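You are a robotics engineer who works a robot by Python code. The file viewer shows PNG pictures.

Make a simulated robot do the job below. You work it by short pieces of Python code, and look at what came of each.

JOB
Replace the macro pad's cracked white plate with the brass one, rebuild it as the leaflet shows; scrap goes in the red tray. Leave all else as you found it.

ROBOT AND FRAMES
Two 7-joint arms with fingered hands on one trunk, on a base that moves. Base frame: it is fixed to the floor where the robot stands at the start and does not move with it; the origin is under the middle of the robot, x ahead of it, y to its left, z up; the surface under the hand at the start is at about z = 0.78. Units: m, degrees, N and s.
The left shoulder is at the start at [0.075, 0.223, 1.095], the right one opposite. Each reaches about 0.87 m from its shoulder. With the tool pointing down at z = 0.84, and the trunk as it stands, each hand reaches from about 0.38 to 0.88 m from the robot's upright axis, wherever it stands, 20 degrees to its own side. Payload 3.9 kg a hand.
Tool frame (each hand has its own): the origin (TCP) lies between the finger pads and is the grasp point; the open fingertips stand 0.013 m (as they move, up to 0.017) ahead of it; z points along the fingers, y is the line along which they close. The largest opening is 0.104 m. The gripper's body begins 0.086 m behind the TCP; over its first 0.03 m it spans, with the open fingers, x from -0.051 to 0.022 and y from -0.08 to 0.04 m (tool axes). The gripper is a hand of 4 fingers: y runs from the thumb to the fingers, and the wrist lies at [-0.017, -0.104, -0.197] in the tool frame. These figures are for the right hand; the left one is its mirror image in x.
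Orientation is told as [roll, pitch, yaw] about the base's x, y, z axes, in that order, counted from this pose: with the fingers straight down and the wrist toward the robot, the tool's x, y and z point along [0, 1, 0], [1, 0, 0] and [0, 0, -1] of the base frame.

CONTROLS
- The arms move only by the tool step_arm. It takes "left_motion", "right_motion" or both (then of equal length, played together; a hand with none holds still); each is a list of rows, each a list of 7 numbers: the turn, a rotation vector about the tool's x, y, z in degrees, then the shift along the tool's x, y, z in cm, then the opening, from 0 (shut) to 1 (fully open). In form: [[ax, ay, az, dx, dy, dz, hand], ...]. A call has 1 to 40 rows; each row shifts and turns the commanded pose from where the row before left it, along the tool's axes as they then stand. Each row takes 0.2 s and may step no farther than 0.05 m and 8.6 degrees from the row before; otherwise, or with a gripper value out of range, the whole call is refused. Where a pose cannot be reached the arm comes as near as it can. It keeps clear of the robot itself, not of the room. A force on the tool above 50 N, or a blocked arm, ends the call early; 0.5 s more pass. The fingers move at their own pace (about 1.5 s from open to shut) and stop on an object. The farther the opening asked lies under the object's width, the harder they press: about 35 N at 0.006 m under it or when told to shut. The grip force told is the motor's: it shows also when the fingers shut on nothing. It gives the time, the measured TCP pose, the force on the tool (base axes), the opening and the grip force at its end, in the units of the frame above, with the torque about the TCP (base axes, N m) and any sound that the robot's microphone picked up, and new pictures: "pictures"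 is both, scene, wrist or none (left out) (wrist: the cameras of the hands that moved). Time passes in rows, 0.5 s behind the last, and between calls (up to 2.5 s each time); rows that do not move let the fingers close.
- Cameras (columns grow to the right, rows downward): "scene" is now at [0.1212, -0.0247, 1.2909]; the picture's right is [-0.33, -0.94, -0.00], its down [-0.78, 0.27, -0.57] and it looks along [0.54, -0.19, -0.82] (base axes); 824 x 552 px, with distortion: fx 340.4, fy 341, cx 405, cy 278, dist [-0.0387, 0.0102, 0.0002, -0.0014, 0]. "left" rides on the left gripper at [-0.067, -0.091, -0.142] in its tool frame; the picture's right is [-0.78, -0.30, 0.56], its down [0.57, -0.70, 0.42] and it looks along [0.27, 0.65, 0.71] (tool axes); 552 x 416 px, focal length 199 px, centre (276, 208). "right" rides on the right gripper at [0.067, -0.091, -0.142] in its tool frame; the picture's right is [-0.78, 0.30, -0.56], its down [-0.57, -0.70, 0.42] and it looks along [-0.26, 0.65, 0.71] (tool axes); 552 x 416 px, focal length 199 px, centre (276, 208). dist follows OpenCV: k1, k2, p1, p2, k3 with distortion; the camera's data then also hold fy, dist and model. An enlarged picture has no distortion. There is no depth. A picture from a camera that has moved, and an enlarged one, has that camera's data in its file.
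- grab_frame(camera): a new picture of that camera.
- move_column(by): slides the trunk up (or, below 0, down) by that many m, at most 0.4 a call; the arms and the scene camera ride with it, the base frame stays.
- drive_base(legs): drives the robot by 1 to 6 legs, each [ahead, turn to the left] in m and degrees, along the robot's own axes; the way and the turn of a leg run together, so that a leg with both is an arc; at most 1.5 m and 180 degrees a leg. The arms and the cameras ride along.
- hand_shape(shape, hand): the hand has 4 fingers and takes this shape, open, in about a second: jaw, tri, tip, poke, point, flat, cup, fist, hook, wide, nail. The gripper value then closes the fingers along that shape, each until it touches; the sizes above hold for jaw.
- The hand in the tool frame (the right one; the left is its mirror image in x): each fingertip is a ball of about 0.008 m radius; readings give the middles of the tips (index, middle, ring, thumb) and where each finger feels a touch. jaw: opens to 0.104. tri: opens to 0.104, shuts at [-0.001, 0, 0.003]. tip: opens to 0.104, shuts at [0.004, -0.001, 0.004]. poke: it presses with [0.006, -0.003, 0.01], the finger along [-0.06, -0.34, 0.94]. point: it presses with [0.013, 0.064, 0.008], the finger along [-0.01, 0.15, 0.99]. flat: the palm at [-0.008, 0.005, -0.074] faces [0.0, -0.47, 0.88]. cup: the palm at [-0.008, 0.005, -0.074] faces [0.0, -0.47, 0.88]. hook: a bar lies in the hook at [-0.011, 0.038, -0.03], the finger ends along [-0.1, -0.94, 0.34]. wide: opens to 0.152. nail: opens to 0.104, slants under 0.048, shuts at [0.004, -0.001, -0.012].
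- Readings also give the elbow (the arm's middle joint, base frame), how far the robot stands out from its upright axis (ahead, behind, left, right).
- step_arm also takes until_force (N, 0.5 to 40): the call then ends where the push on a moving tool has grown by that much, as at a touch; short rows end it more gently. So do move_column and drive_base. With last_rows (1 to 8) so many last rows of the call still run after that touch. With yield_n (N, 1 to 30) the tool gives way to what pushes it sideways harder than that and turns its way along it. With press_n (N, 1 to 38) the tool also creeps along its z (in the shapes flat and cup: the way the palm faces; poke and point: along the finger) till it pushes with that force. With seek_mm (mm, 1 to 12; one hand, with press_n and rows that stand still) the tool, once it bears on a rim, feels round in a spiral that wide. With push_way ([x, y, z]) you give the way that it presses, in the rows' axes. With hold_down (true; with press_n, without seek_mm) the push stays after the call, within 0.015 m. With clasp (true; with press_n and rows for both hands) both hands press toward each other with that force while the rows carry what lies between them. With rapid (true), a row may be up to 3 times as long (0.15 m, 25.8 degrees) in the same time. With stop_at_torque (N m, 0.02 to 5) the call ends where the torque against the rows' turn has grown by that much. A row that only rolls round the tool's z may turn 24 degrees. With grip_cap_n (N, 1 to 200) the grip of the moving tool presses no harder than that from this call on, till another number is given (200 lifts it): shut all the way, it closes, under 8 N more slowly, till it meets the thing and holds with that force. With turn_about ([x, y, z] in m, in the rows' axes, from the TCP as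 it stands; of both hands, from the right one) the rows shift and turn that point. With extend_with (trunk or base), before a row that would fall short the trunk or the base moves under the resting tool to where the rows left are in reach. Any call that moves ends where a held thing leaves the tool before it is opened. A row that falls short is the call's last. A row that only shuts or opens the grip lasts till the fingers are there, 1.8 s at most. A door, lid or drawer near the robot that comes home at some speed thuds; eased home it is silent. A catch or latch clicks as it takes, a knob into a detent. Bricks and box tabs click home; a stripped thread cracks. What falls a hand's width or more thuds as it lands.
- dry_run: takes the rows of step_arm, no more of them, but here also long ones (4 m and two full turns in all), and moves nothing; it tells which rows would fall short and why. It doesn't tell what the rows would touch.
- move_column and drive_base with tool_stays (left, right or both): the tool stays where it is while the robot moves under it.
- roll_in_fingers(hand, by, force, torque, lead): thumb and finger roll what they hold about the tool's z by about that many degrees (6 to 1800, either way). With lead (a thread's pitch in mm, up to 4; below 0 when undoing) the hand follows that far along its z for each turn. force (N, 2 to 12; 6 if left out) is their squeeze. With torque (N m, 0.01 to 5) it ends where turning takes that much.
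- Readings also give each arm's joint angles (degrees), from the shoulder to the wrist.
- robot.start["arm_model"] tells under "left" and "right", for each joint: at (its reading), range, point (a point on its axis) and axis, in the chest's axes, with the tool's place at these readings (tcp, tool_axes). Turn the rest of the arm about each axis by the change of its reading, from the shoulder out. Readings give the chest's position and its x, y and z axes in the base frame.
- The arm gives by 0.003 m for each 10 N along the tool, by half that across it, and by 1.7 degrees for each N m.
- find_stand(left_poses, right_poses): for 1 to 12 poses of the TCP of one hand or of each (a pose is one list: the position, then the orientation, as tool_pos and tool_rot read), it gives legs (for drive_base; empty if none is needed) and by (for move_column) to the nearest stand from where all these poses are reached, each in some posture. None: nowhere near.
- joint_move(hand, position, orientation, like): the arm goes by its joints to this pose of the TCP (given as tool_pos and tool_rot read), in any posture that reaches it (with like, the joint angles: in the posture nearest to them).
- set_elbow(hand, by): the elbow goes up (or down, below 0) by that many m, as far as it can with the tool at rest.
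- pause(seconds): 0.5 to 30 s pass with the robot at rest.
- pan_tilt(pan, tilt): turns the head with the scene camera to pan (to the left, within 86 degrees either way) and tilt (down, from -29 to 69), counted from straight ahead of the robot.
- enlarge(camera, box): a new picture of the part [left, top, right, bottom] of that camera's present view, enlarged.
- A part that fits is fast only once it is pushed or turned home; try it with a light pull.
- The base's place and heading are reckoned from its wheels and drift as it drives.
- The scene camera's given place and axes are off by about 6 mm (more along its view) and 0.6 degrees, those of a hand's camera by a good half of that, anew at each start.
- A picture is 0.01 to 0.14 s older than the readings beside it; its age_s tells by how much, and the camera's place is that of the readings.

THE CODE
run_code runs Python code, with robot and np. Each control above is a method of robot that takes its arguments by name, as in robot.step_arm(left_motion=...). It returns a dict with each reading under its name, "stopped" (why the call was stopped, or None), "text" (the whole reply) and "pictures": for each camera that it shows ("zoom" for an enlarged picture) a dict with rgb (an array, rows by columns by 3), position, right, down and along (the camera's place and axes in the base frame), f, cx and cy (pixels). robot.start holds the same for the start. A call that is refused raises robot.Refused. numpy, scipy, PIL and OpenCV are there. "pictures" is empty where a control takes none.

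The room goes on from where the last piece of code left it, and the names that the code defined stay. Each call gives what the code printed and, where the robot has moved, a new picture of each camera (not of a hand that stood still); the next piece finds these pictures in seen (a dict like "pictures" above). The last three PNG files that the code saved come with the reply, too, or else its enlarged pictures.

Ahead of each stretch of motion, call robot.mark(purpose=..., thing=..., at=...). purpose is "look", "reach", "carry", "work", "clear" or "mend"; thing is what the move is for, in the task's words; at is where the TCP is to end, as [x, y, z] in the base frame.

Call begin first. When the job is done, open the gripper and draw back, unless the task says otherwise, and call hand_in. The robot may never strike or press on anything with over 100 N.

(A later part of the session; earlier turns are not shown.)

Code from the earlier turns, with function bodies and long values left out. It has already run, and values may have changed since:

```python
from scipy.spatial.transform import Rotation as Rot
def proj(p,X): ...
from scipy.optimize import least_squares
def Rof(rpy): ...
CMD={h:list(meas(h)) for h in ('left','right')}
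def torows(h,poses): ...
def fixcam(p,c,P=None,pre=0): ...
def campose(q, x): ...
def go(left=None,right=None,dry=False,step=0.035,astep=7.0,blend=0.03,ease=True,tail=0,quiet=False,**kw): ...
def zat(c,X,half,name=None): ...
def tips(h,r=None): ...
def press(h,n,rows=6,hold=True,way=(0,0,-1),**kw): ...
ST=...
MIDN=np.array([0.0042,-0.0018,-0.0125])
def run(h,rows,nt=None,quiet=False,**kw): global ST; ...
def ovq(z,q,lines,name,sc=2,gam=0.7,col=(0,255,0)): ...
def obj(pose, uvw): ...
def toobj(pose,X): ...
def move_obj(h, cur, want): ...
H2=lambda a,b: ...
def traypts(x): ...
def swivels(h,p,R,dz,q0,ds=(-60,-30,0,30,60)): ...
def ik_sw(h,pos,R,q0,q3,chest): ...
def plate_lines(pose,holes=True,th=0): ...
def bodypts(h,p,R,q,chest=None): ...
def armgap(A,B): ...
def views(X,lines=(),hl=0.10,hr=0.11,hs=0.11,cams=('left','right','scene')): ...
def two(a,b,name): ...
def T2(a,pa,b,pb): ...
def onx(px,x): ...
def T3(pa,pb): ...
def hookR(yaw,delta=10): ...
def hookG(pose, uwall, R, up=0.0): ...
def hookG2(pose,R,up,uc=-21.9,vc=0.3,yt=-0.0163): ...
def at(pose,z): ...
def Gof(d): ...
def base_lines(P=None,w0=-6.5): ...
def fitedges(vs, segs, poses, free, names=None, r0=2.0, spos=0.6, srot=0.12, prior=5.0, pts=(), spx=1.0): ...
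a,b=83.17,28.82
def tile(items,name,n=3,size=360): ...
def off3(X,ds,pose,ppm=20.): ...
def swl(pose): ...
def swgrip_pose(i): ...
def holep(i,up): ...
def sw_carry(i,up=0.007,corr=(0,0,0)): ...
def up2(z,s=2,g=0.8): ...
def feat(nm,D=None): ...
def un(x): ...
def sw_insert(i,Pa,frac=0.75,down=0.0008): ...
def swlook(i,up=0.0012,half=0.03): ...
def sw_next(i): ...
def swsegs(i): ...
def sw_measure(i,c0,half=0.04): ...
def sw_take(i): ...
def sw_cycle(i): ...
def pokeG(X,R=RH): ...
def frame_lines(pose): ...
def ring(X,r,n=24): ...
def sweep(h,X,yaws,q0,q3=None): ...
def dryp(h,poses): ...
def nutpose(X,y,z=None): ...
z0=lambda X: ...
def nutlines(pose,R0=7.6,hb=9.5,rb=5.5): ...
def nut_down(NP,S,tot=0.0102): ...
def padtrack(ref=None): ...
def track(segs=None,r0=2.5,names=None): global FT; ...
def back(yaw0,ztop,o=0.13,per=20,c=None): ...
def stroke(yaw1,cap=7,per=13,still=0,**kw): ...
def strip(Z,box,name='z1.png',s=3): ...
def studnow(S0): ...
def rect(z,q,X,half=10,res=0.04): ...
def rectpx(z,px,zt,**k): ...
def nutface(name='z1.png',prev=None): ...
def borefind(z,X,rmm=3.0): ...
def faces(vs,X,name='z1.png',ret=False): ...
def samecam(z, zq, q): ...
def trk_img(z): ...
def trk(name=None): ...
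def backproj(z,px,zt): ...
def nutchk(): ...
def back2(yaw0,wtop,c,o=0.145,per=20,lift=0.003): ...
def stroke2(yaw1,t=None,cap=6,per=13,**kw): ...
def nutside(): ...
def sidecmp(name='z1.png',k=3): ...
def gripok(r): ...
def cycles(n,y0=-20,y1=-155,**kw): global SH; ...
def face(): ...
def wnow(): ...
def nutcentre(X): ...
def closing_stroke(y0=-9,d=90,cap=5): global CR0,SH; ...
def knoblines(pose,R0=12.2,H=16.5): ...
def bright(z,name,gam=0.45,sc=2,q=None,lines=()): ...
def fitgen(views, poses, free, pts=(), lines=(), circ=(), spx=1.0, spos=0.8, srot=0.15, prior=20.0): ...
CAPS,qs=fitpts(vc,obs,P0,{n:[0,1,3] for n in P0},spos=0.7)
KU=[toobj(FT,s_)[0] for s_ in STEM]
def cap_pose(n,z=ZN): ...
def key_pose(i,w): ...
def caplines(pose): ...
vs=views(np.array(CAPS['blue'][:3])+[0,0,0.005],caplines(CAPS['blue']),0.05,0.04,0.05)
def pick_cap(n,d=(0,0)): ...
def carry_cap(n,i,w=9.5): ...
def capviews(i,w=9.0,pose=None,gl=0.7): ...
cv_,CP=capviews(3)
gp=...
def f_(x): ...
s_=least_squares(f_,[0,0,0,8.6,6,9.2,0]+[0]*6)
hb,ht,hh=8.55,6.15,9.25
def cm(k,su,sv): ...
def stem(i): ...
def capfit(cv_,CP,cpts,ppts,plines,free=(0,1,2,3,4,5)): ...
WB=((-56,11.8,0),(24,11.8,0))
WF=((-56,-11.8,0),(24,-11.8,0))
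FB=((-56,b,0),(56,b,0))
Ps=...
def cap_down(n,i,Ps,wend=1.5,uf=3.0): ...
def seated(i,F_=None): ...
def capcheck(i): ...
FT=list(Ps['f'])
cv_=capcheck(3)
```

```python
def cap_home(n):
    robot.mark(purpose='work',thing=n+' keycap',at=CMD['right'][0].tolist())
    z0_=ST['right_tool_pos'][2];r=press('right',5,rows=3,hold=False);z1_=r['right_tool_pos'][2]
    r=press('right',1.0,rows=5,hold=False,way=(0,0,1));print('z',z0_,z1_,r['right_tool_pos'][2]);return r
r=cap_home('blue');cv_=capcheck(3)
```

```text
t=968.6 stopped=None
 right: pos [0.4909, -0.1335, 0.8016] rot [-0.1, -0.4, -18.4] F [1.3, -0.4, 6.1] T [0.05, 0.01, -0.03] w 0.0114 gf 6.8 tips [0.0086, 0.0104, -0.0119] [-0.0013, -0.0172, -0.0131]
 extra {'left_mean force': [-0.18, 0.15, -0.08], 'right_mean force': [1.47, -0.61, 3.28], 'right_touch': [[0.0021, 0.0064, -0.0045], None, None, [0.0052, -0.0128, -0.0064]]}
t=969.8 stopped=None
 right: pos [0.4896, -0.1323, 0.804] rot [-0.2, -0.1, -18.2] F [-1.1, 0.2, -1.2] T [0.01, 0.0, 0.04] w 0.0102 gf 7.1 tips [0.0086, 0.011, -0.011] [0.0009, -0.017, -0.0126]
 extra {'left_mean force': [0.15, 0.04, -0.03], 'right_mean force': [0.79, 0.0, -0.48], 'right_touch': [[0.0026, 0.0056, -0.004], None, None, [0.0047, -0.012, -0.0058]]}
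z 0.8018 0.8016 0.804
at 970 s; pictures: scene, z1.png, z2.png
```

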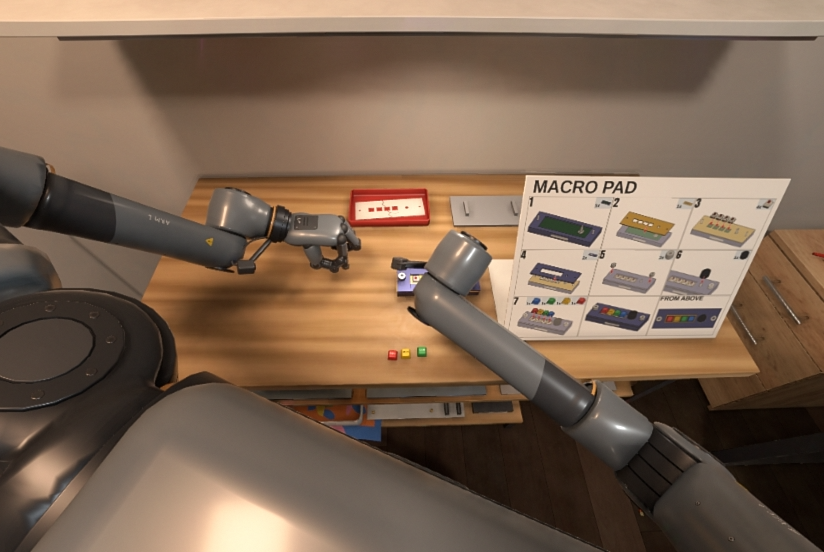

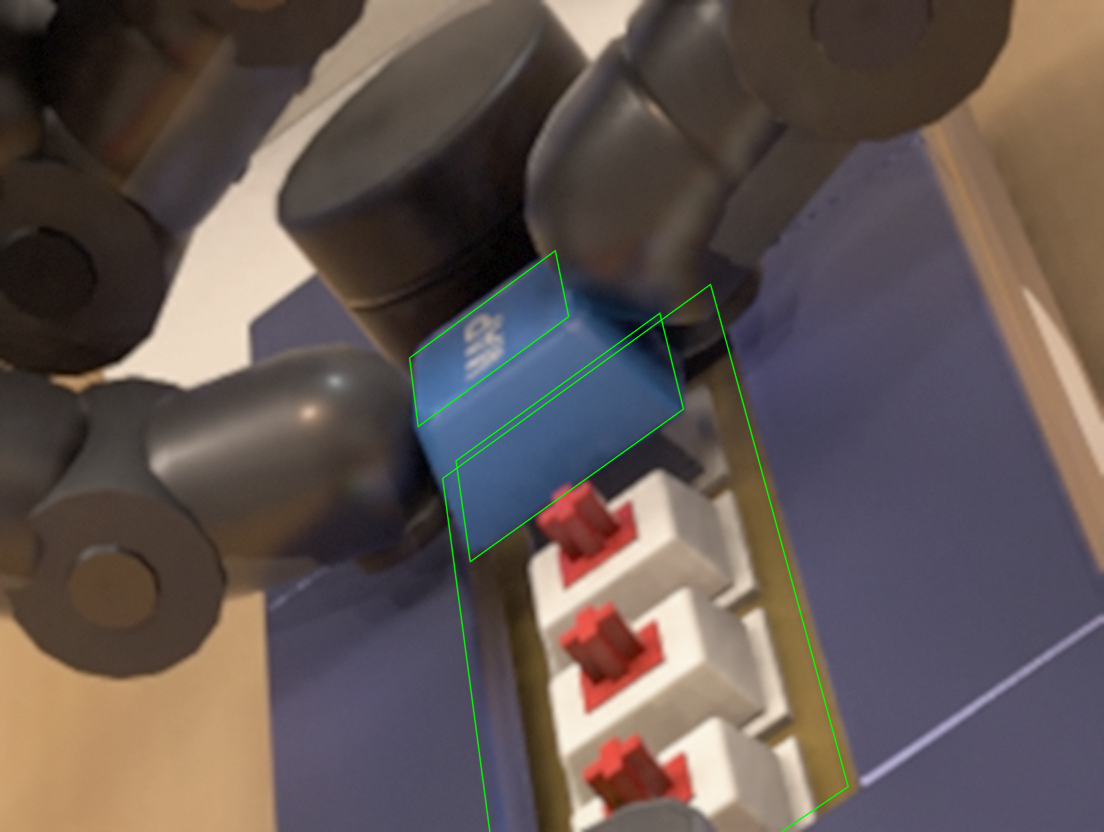

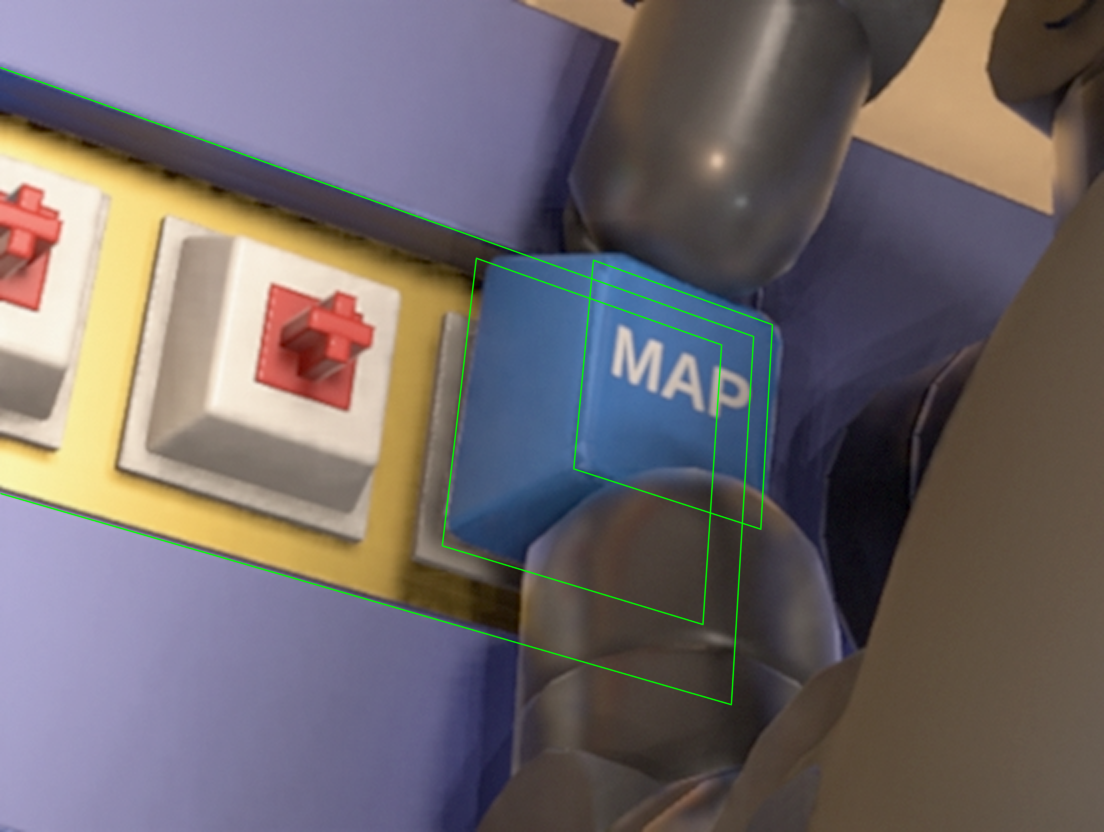

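```python
def to_cap(n,d=(0.0006,0.0006)):
    p,R=CMD['right'];G,R_=cap_pose(n);G=G+[d[0],d[1],0]
    robot.mark(purpose='reach',thing=n+' keycap',at=G.tolist())
    r=run('right',[[0,0,0,0,0,0,0.25]],quiet=True)
    r=go(right=[(p+[0,0,0.019],R,0.27),(G+[0.02,0,0.044],R_,0.27),(G+[0,0,0.016],R_,0.27),(G+[0,0,0.004],R_,0.27)],step=0.022,blend=0.012,tail=1)
    T=tips('right');c=np.array(CAPS[n][:3]);print('tips mid - cap',(((T[0]+T[3])/2-c)*1000).round(1))
    zr=zat('right',c+[0,0,0.005],0.035);ovq(zr,fixcam(zr,'right'),caplines(CAPS[n]),'z2.png');return r
r=to_cap('green')
zl=zat('left',np.array(seated(3)[:3]),0.04);ovq(zl,fixcam(zl,'left'),caplines(seated(3))+frame_lines(FT)[1:2],'z1.png')
```

```text
t=971.2 stop=None F=[-0.1, -0.01, -0.81] T=[0.01, -0.01, -0.02] w=0.0265 gf=0.1 yaw=-18.2 
t=973.9 stopped=None
 right: pos [0.3445, -0.0739, 0.7804] rot [0.0, 0.1, -21.9] F [-0.6, -0.7, 0.4] T [0.0, -0.01, 0.02] w 0.0282 gf 0.0 tips [0.0086, 0.0208, -0.0122] [0.0009, -0.0229, -0.0128]
  right cmd-aim [ 0.   0.1 -0.1] cam-cmd [-0.2 -0.7  1.7] read-cmd [ 0.1 -0.1  0.5] rot cam-cmd [0.01 0.18 0.28]
tips mid - cap [ 1.6  0.8 12.9]
at 974 s; pictures: scene, right, z2.png, z1.png
```

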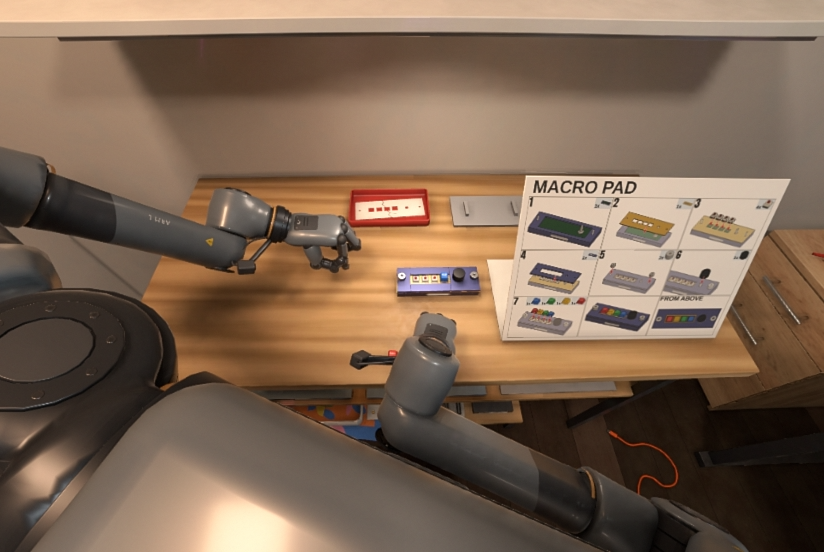

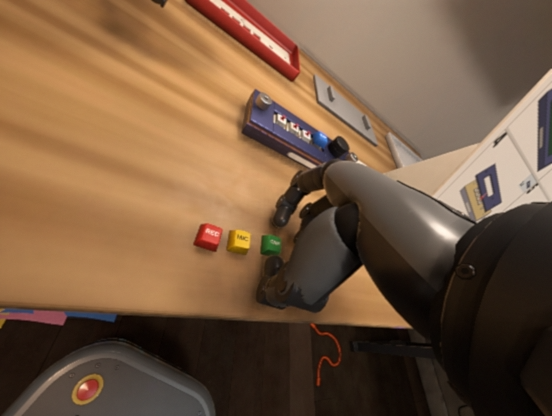

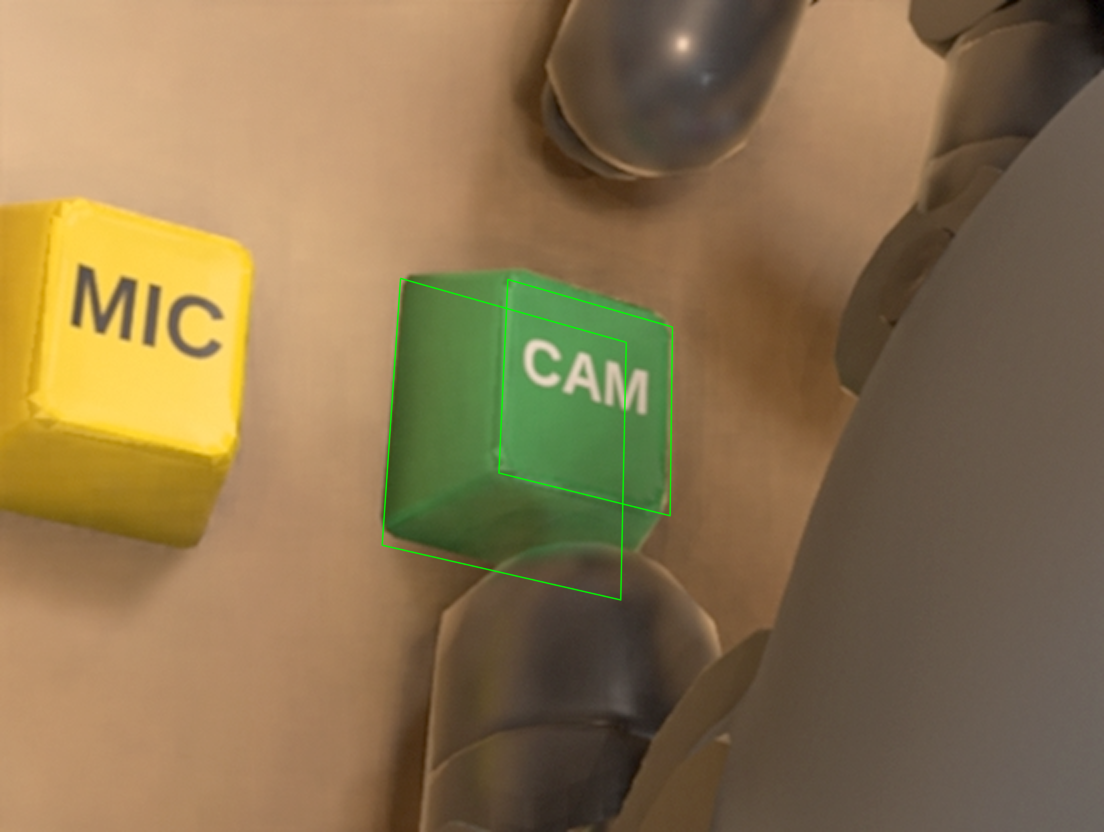

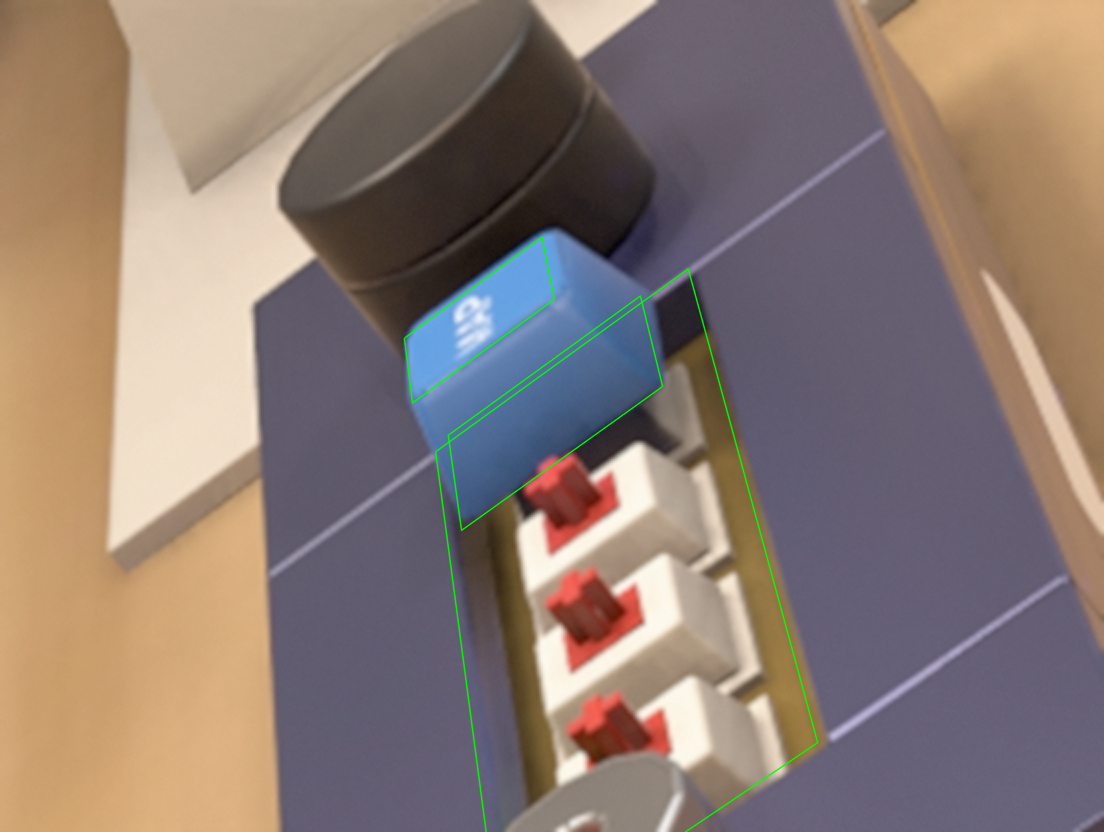

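```python
def key_pose(i,w):
    R_=Rof([0,0,FT[3]-16]);X=obj(FT,np.array([KU[i][0]-0.8,1.3,w])/1000)[0];G=X-R_@np.r_[MIDN[:2],0];G[2]=X[2]-0.004;return G,R_
r=pick_cap('green',(0.0,0.0003))
if 0.008<r['right_gripper_width']<0.016:
    r=carry_cap('green',2,9.0);cv_,CP=capviews(2)
```

```text
t=974.7 stop=None F=[-0.7, -1.5, 1.4] T=[-0.02, 0.02, -0.05] w=0.0283 gf=0.0 yaw=-21.7 
t=976.4 stopped=None
 right: pos [0.3442, -0.0739, 0.7759] rot [0.2, 0.1, -21.7] F [0.0, -0.1, 0.9] T [0.03, -0.03, 0.0] w 0.0124 gf 5.2 tips [0.0081, 0.0117, -0.0122] [0.0005, -0.0174, -0.0136]
 extra {'left_mean force': [-0.01, 0.08, -0.11], 'right_mean force': [-0.52, -0.01, 3.26], 'right_touch': [[0.0028, 0.0065, -0.006], None, None, [0.0045, -0.0125, -0.0058]]}
t=977.3 stop=None F=[-0.6, -0.6, -0.1] T=[-0.04, 0.04, 0.02] w=0.0108 gf=7.4 yaw=-21.6 
t=979.9 stopped=None
 right: pos [0.4904, -0.1139, 0.8101] rot [-0.1, -0.1, -18.9] F [0.7, -0.9, 0.2] T [-0.02, 0.01, 0.03] w 0.0107 gf 7.1 tips [0.0081, 0.01, -0.0124] [0.0001, -0.0168, -0.0133]
 extra {'right_touch': [[0.0025, 0.0064, -0.0047], None, None, [0.0045, -0.012, -0.0045]]}
  right cmd-aim [ 0.  -0.4 -0.3] cam-cmd [-0.2  0.7 -0.2] read-cmd [-0.5 -0.5  1.2] rot cam-cmd [-0.14  0.06 -0.15]
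at 980 s; pictures: scene, right, z1.png, z2.png
```

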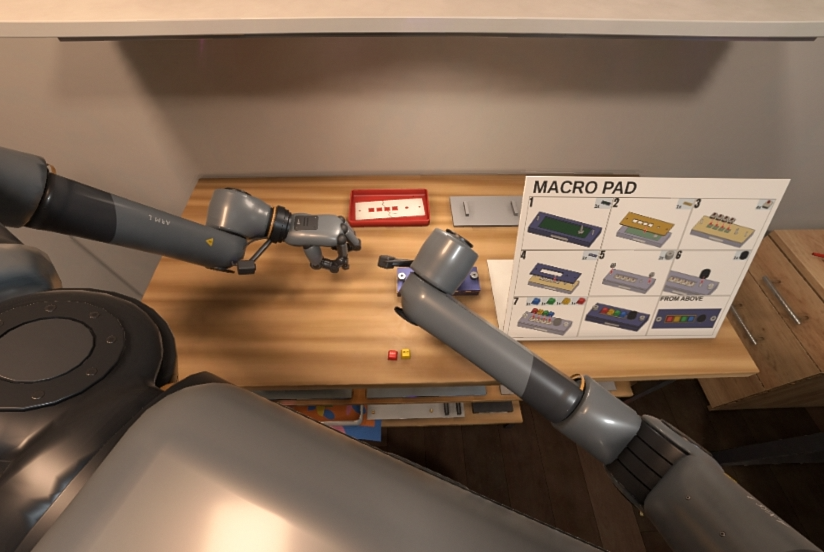

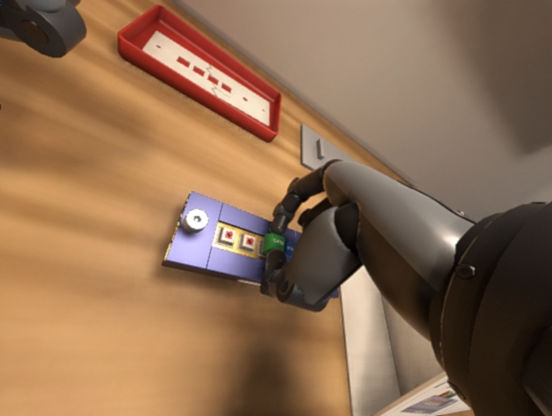

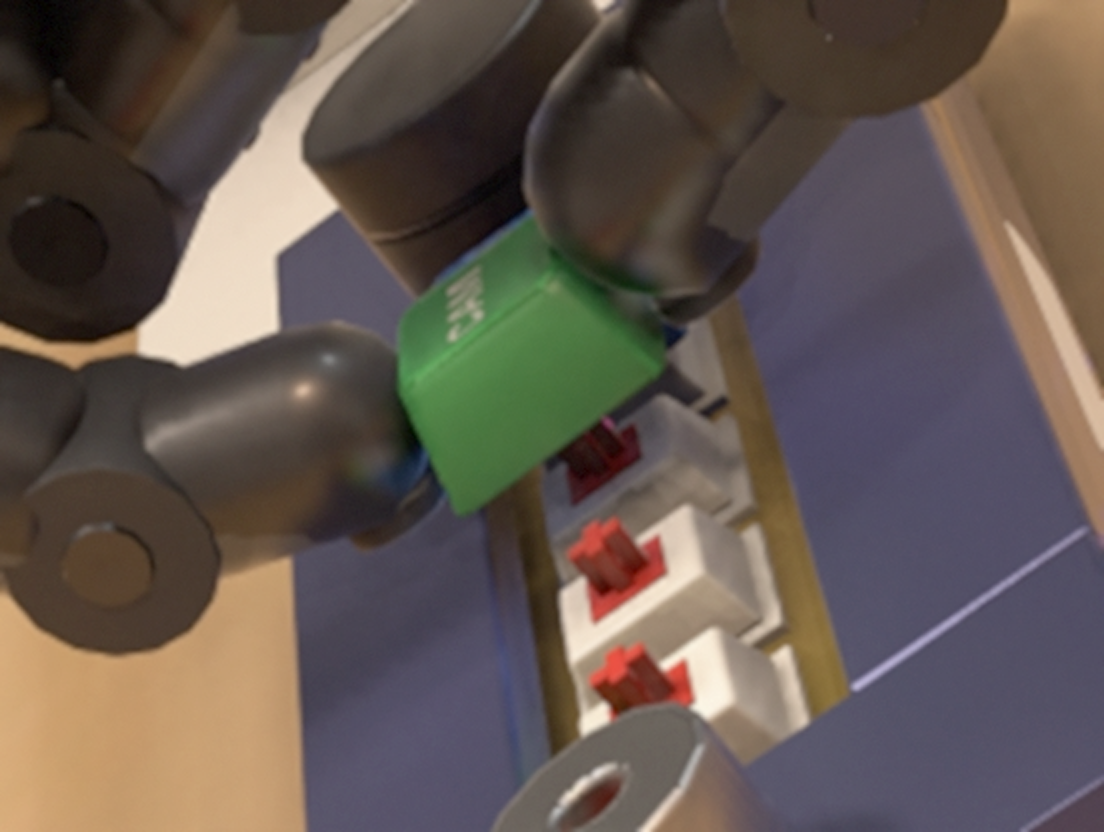

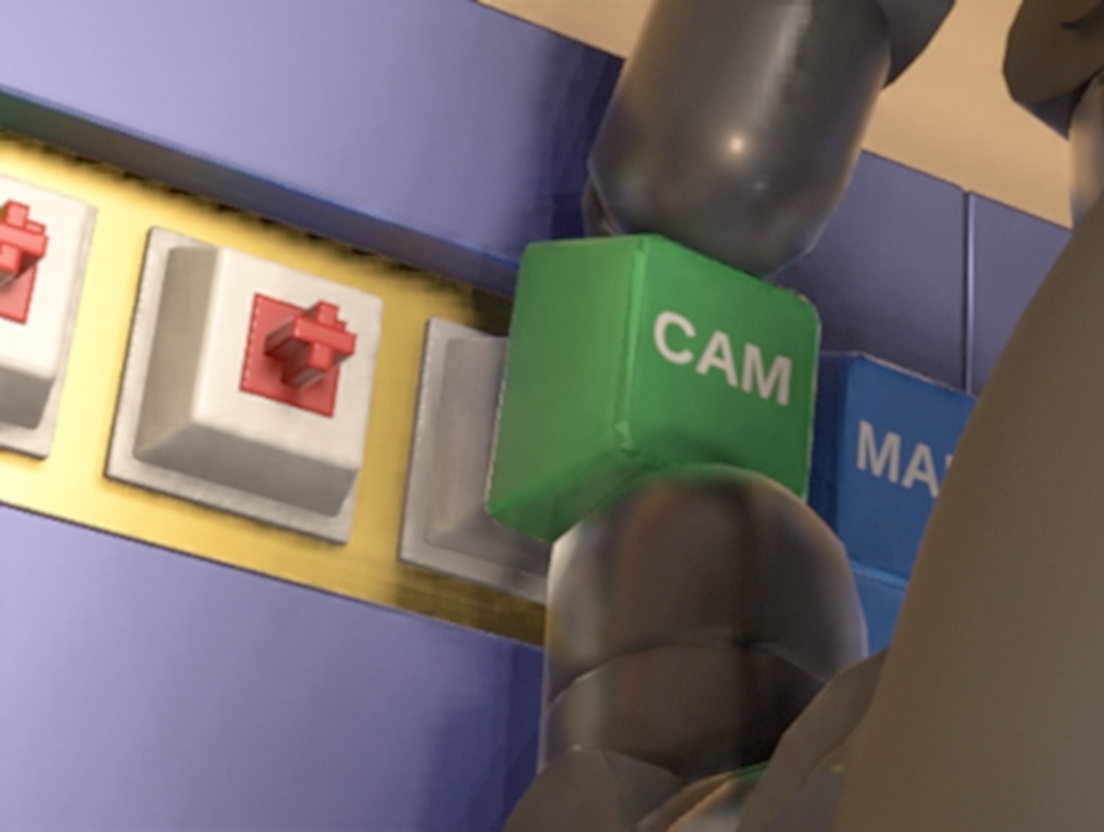

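```python
Ps=capfit(cv_,CP,[(0,'b',-1,1,(460,517)),(0,'b',-1,-1,(665,368)),(0,'t',-1,1,(403,385)),(0,'t',-1,-1,(552,283)),(0,'t',1,1,(403,320)),(1,'b',-1,1,(528,245)),(1,'b',-1,-1,(488,511)),(1,'t',-1,1,(648,237)),(1,'t',1,1,(817,305)),(1,'t',-1,-1,(624,441))],
[(0,stem(1),(595,541)),(0,stem(0),(617,667)),(0,(-56,-11.8,0),(852,690)),(0,(-56,-b,0),(1087,529)),(0,(a,b,0),(278,258)),(1,stem(1),(326,335)),(1,stem(0),(15,237)),(1,(24.2,b,0),(969,191))],
[(1,*WB,(3,90)),(1,*WB,(515,262)),(1,*WF,(3,501)),(1,*WF,(540,648)),(1,*FB,(480,2)),(1,*FB,(1065,228))])
```

```text
f [ 489.22 -117.66  804.2    -2.68    0.      0.  ] sd [0.72, 0.88, 0.17]
c [ 489.75 -110.46  812.22   -4.25    1.01    0.49] sd [0.74, 0.91, 0.22, 0.62, 0.88, 0.71]
 pts [-0.4, -0.0, -1.7, 2.4, 1.3, 0.5, -0.8, -1.3, 0.4, -0.8, -0.1, -2.1, 2.8, 1.3, -1.8, 0.8, -0.6, 0.8, 0.1, -0.6, 0.6, 0.4, 1.2, -0.2, -1.2, 0.0, 0.1, 0.1, -0.3, -0.5, -0.5, 0.9, -0.2, 0.5, 0.6, -0.3] 
 lines [1.8, 0.4, 0.0, -0.4, 0.1, 0.6] 
 circ [] 
 cams [[0.76, -0.24, 0.63, -0.09, -0.03, -0.06], [-0.77, 0.24, 0.41, -0.06, -0.09, 0.06]]
cap in pad coords [[-7.22  0.2   8.02]] yaw -1.58 roll, pitch [1.01 0.49]
at 980 s; pictures: z1.png, z2.png
```

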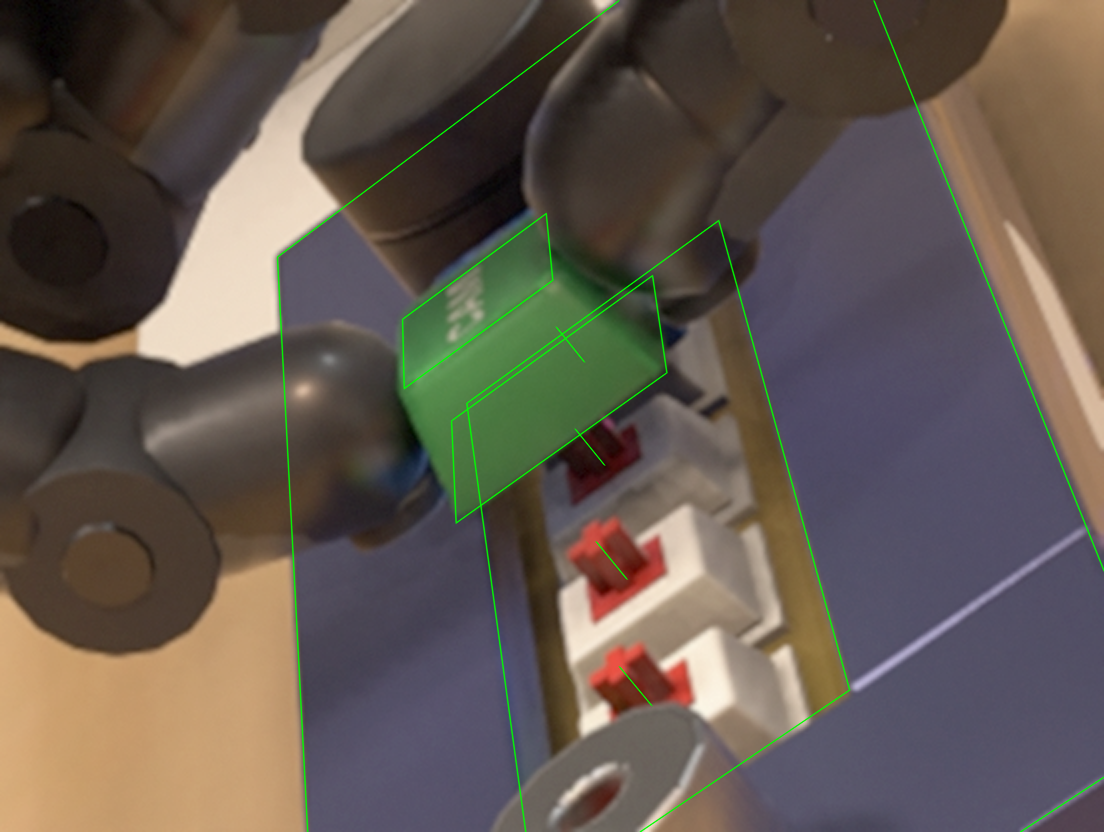

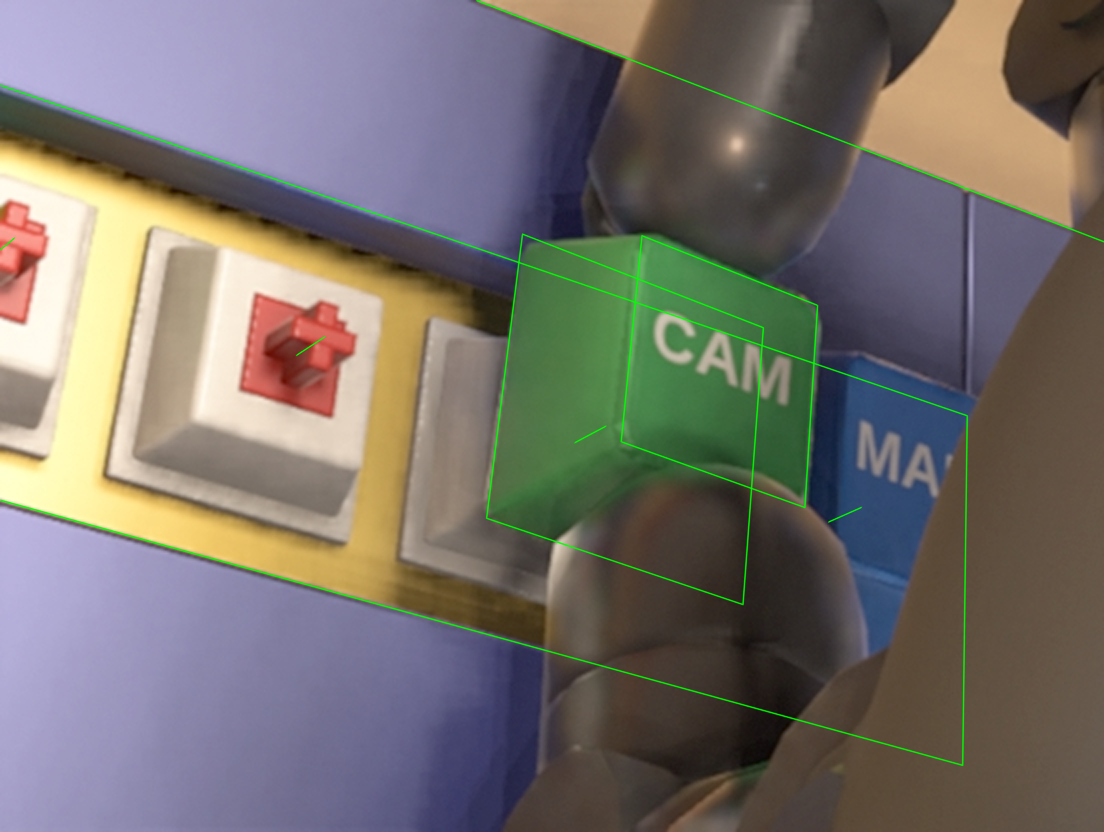

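```python
FT=list(Ps['f'])
r=cap_down('green',2,Ps,wend=1.3)
if r.get('heard')=='snap': r=cap_home('green')
cv_=capcheck(2)
```

```text
t=981.8 stopped=None
 right: pos [0.492, -0.1142, 0.8027] rot [-0.4, -0.5, -17.3] F [-1.5, 0.5, 2.5] T [0.03, 0.03, 0.02] w 0.0108 gf 7.0 tips [0.0081, 0.01, -0.0124] [0.0001, -0.0168, -0.0133]
 extra {'right_touch': [[0.0037, 0.0069, -0.0055], None, None, [0.0044, -0.0116, -0.0055]], 'heard': 'snap'}
bottom w about 1.22
t=982.6 stopped=None
 right: pos [0.491, -0.1128, 0.8027] rot [-0.4, -0.6, -17.3] F [-0.5, 1.0, 4.7] T [0.01, 0.05, 0.04] w 0.0114 gf 6.5 tips [0.0081, 0.01, -0.0124] [0.0001, -0.0168, -0.0133]
 extra {'left_mean force': [-0.23, 0.02, -0.05], 'right_mean force': [-0.31, 0.4, 3.28], 'right_touch': [[0.0036, 0.0056, -0.005], None, None, [0.0042, -0.0116, -0.0061]]}
t=983.8 stopped=None
 right: pos [0.4905, -0.1131, 0.8043] rot [-0.5, -0.5, -17.3] F [-0.4, -0.9, -0.8] T [0.01, 0.01, 0.05] w 0.0097 gf 7.2 tips [0.0081, 0.01, -0.0124] [0.0003, -0.0159, -0.0128]
 extra {'left_mean force': [-0.21, -0.16, -0.13], 'right_mean force': [-0.3, 1.11, -0.24], 'right_touch': [[0.0028, 0.0053, -0.0048], None, None, [0.0041, -0.011, -0.0049]]}
z 0.8027 0.8027 0.8043
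at 984 s; pictures: scene, right, z1.png, z2.png
```

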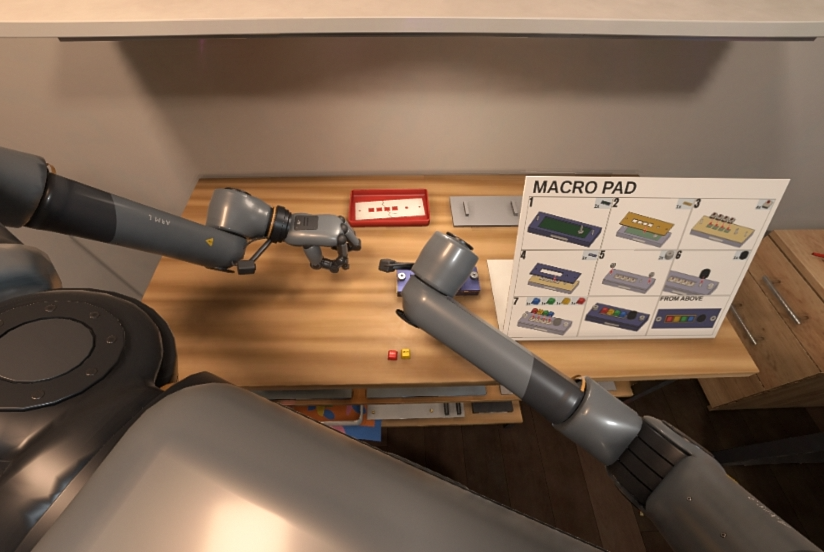

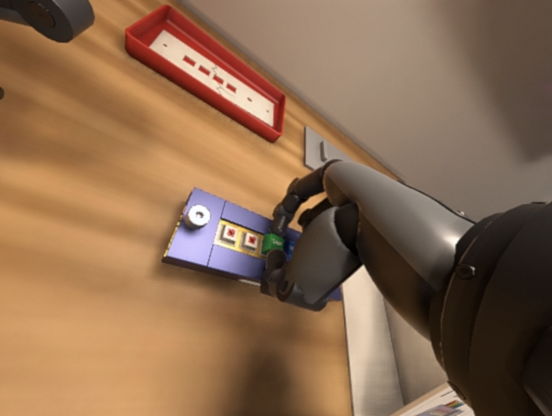

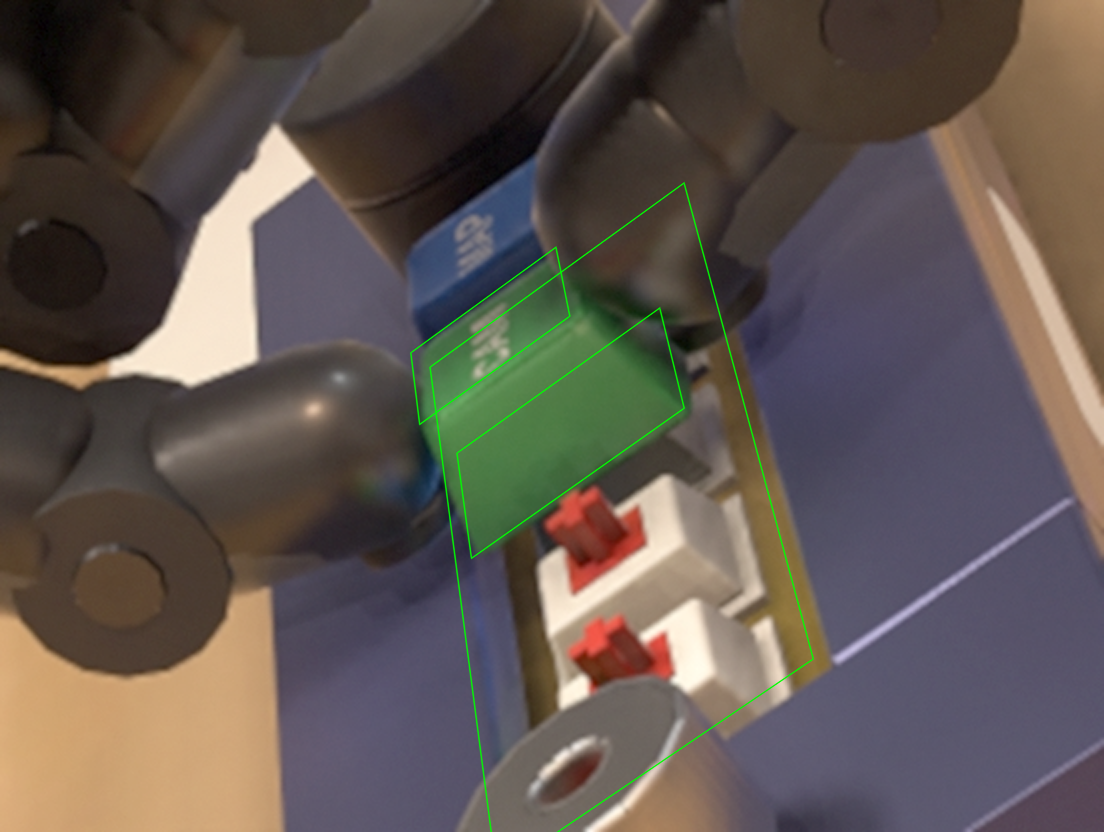

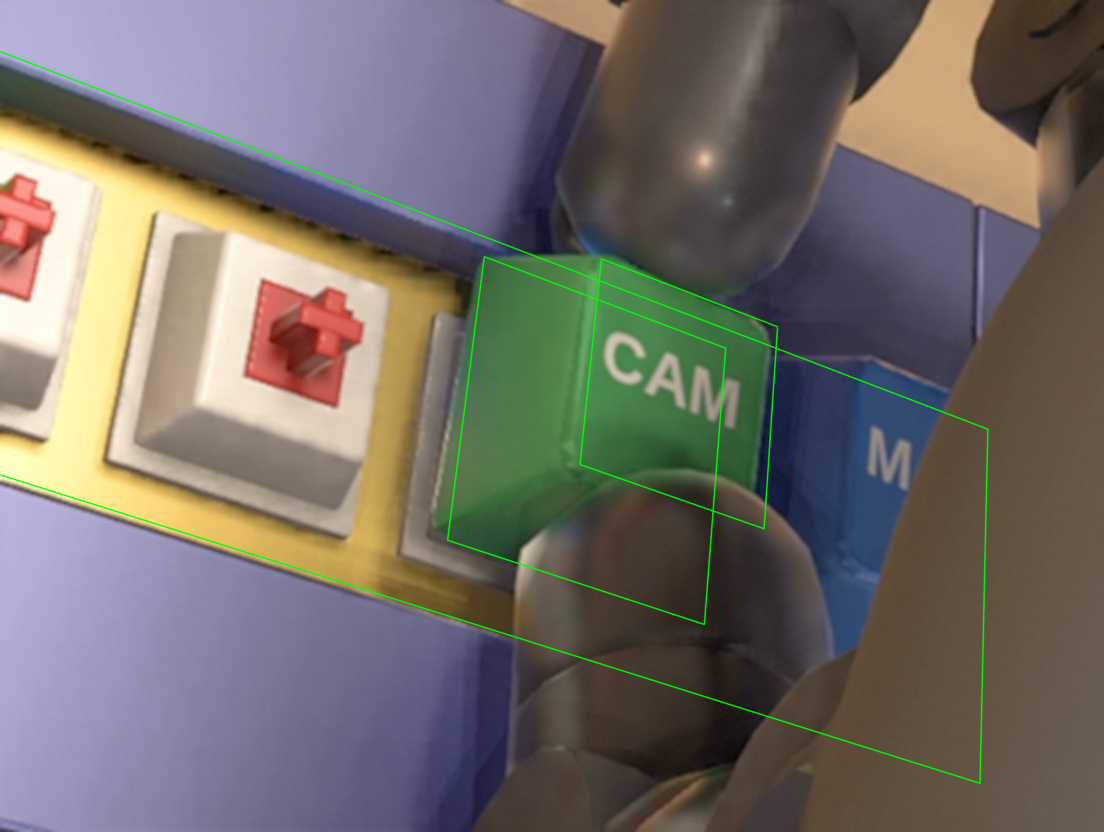

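```python
FT=[0.48884,-0.11652,0.8042,-2.68,0,0]
r=to_cap('yellow',(0.0,0.0003))
T=tips('right');e=((T[0]+T[3])/2-np.array(CAPS['yellow'][:3]))[:2]
if np.abs(e).max()<0.0025:
    r=pick_cap('yellow',(0.0,0.0003))
    if 0.008<r['right_gripper_width']<0.016:
        r=carry_cap('yellow',1,9.5);cv_,CP=capviews(1)
```

```text
t=985.3 stop=None F=[-0.23, 0.02, 0.06] T=[-0.07, -0.01, 0.01] w=0.0262 gf=0.1 yaw=-17.3 
t=987.9 stopped=None
 right: pos [0.3425, -0.0431, 0.7802] rot [0.2, 0.1, -21.0] F [-0.1, -0.3, -0.1] T [-0.03, -0.01, 0.01] w 0.028 gf 0.1 tips [0.0088, 0.0208, -0.012] [0.0002, -0.0234, -0.0126]
  right cmd-aim [-0.1 -0.2  0. ] cam-cmd [-1.3  0.2 -0.2] read-cmd [0.7 1.1 0.2] rot cam-cmd [0.26 0.13 0.08]
tips mid - cap [ 0.5  0.7 12.4]
t=988.8 stop=None F=[1.0, -0.1, 4.1] T=[0.02, -0.07, -0.03] w=0.0285 gf=0.0 yaw=-21.0 
t=990.3 stopped=None
 right: pos [0.3415, -0.043, 0.7757] rot [0.2, 0.0, -21.0] F [-0.3, 0.0, 2.9] T [0.0, -0.02, 0.03] w 0.0127 gf 5.1 tips [0.008, 0.0104, -0.011] [0.0009, -0.0171, -0.0143]
 extra {'left_mean force': [0.14, 0.16, -0.21], 'right_mean force': [0.22, -0.33, 3.88], 'right_touch': [[0.0035, 0.0076, -0.0048], None, None, [0.0051, -0.0117, -0.0063]]}
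t=991.2 stop=None F=[-0.3, -0.3, 0.7] T=[0.04, -0.02, 0.01] w=0.0111 gf=6.8 yaw=-21.0 
t=994.1 stopped=None
 right: pos [0.4918, -0.0942, 0.8099] rot [-0.1, 0.0, -18.6] F [1.1, -0.2, 0.3] T [-0.04, 0.01, 0.01] w 0.0111 gf 6.7 tips [0.008, 0.0104, -0.011] [0.0012, -0.0167, -0.0125]
 extra {'right_touch': [[0.0031, 0.0055, -0.0048], None, None, [0.0049, -0.0133, -0.0053]]}
  right cmd-aim [0.  0.2 0. ] cam-cmd [ 0.2 -0.1  0. ] read-cmd [-0.  -0.4  0.2] rot cam-cmd [-0.1   0.02 -0.  ]
at 994 s; pictures: scene, right, z1.png, z2.png
```

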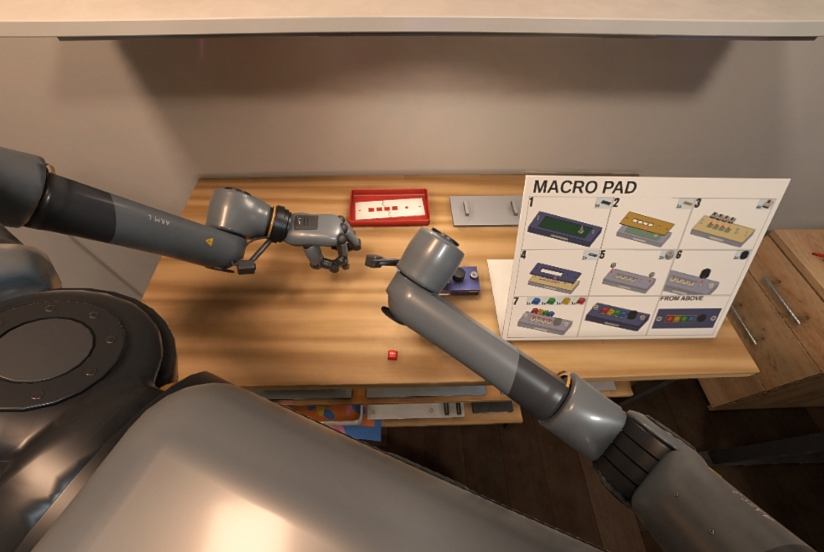

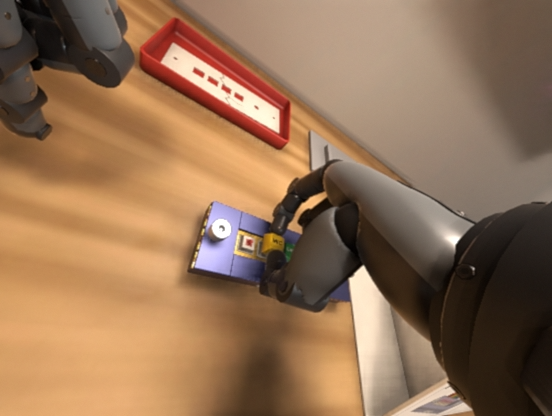

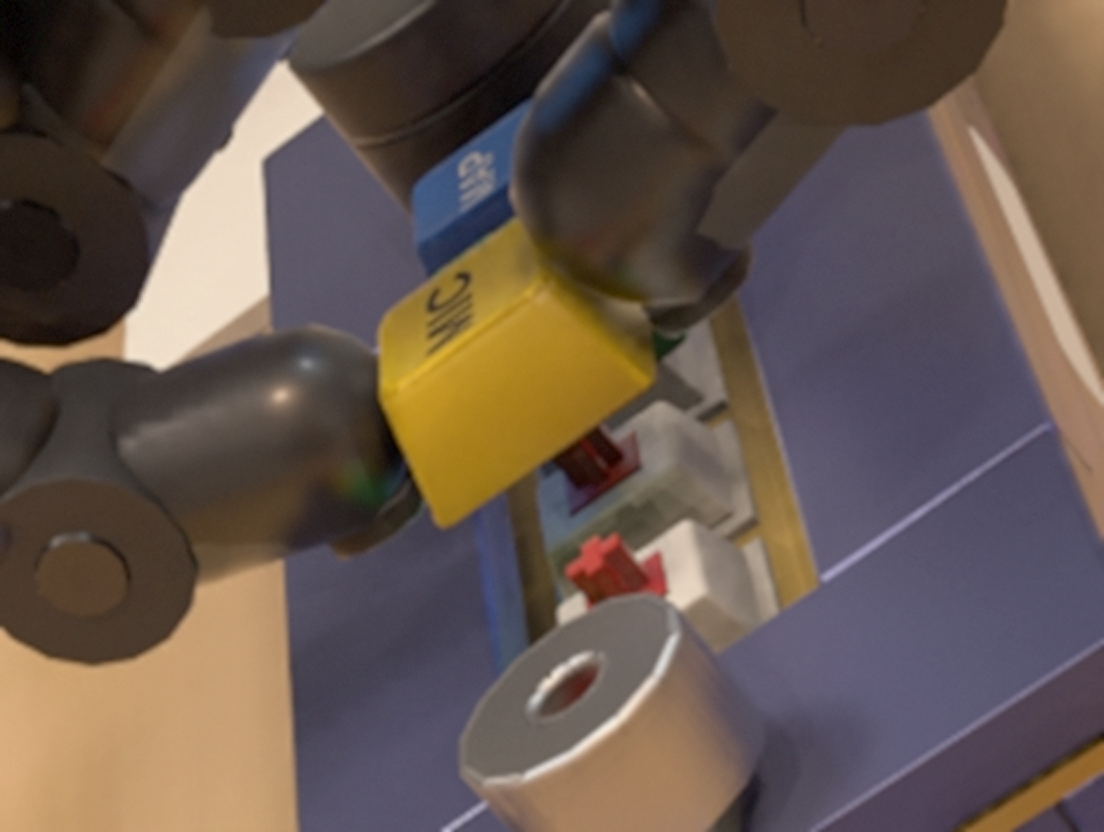

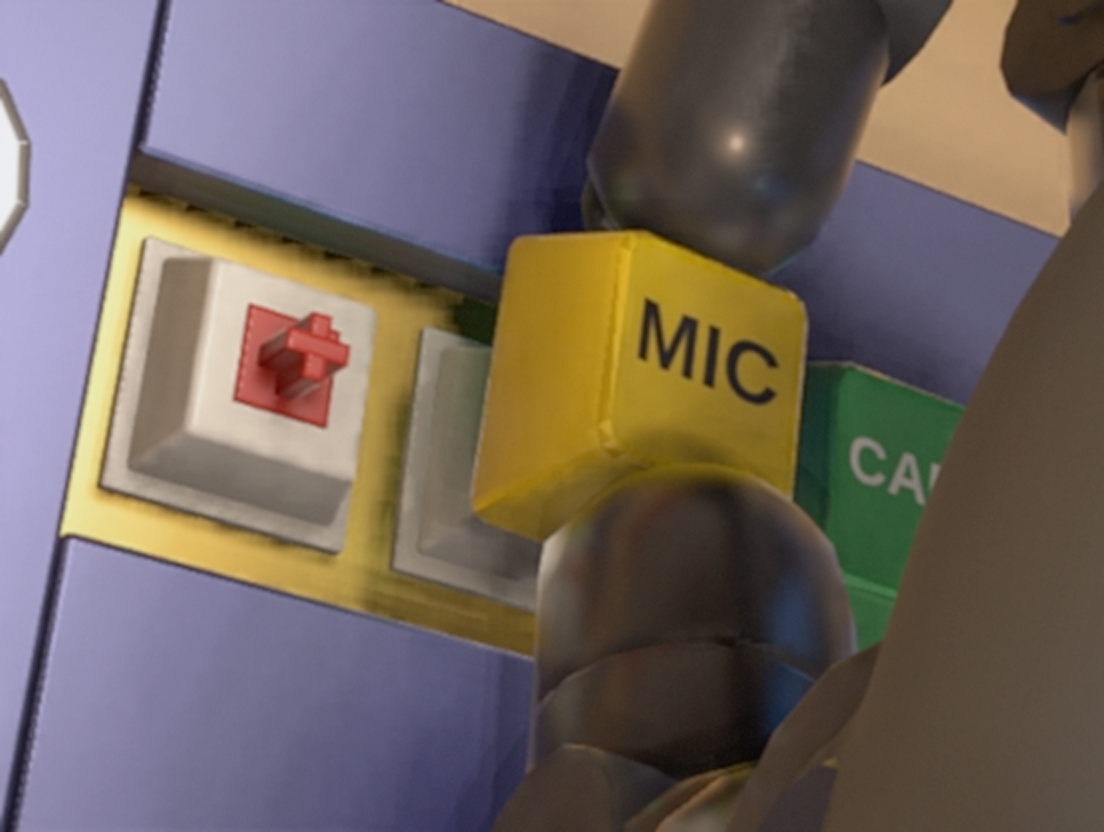

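```python
Ps=capfit(cv_,CP,[(0,'b',-1,1,(441,528)),(0,'b',-1,-1,(654,378)),(0,'t',-1,1,(386,392)),(0,'t',-1,-1,(538,290)),(0,'t',1,1,(384,323)),(1,'b',-1,1,(516,240)),(1,'b',-1,-1,(475,508)),(1,'t',-1,1,(635,234)),(1,'t',1,1,(803,303)),(1,'t',-1,-1,(608,438))],
[(0,stem(0),(592,559)),(0,(-56,-11.8,0),(821,580)),(0,(-56,-b,0),(1050,425)),(0,(a,b,0),(265,160)),(1,stem(0),(319,346)),(1,(-56,11.8,0),(137,149)),(1,(-56,-11.8,0),(62,536))],
[(1,*WB,(300,206)),(1,*WB,(500,275)),(1,*WF,(300,597)),(1,*WF,(530,657)),(1,*FB,(445,2)),(1,*FB,(1058,238)),(0,*FB,(297,790))])
```

```text
f [ 488.7  -116.71  804.2    -2.65    0.      0.  ] sd [0.73, 0.86, 0.19]
c [490.66 -89.75 813.09  -4.25   1.18   0.06] sd [0.75, 0.91, 0.23, 0.6, 0.89, 0.7]
 pts [0.0, -0.3, -2.1, 2.7, 0.6, 0.8, -0.7, -1.0, 0.9, -1.0, -0.6, -2.1, 1.3, 1.1, -1.9, 0.6, 0.2, 0.4, 0.4, -0.2, 2.0, -0.5, -0.7, 0.5, 0.1, -0.0, -0.5, -0.2, -3.0, 1.5, 0.3, -0.7, 1.4, -0.9] 
 lines [1.5, 2.0, -0.7, -2.1, -0.4, 0.3, -0.1] 
 circ [] 
 cams [[0.36, -0.23, 0.39, -0.08, -0.03, -0.02], [-0.36, 0.22, 0.36, 0.01, -0.06, 0.02]]
cap in pad coords [[-27.02   0.72   8.89]] yaw -1.6 roll, pitch [1.18 0.06]
at 994 s; pictures: z1.png, z2.png
```

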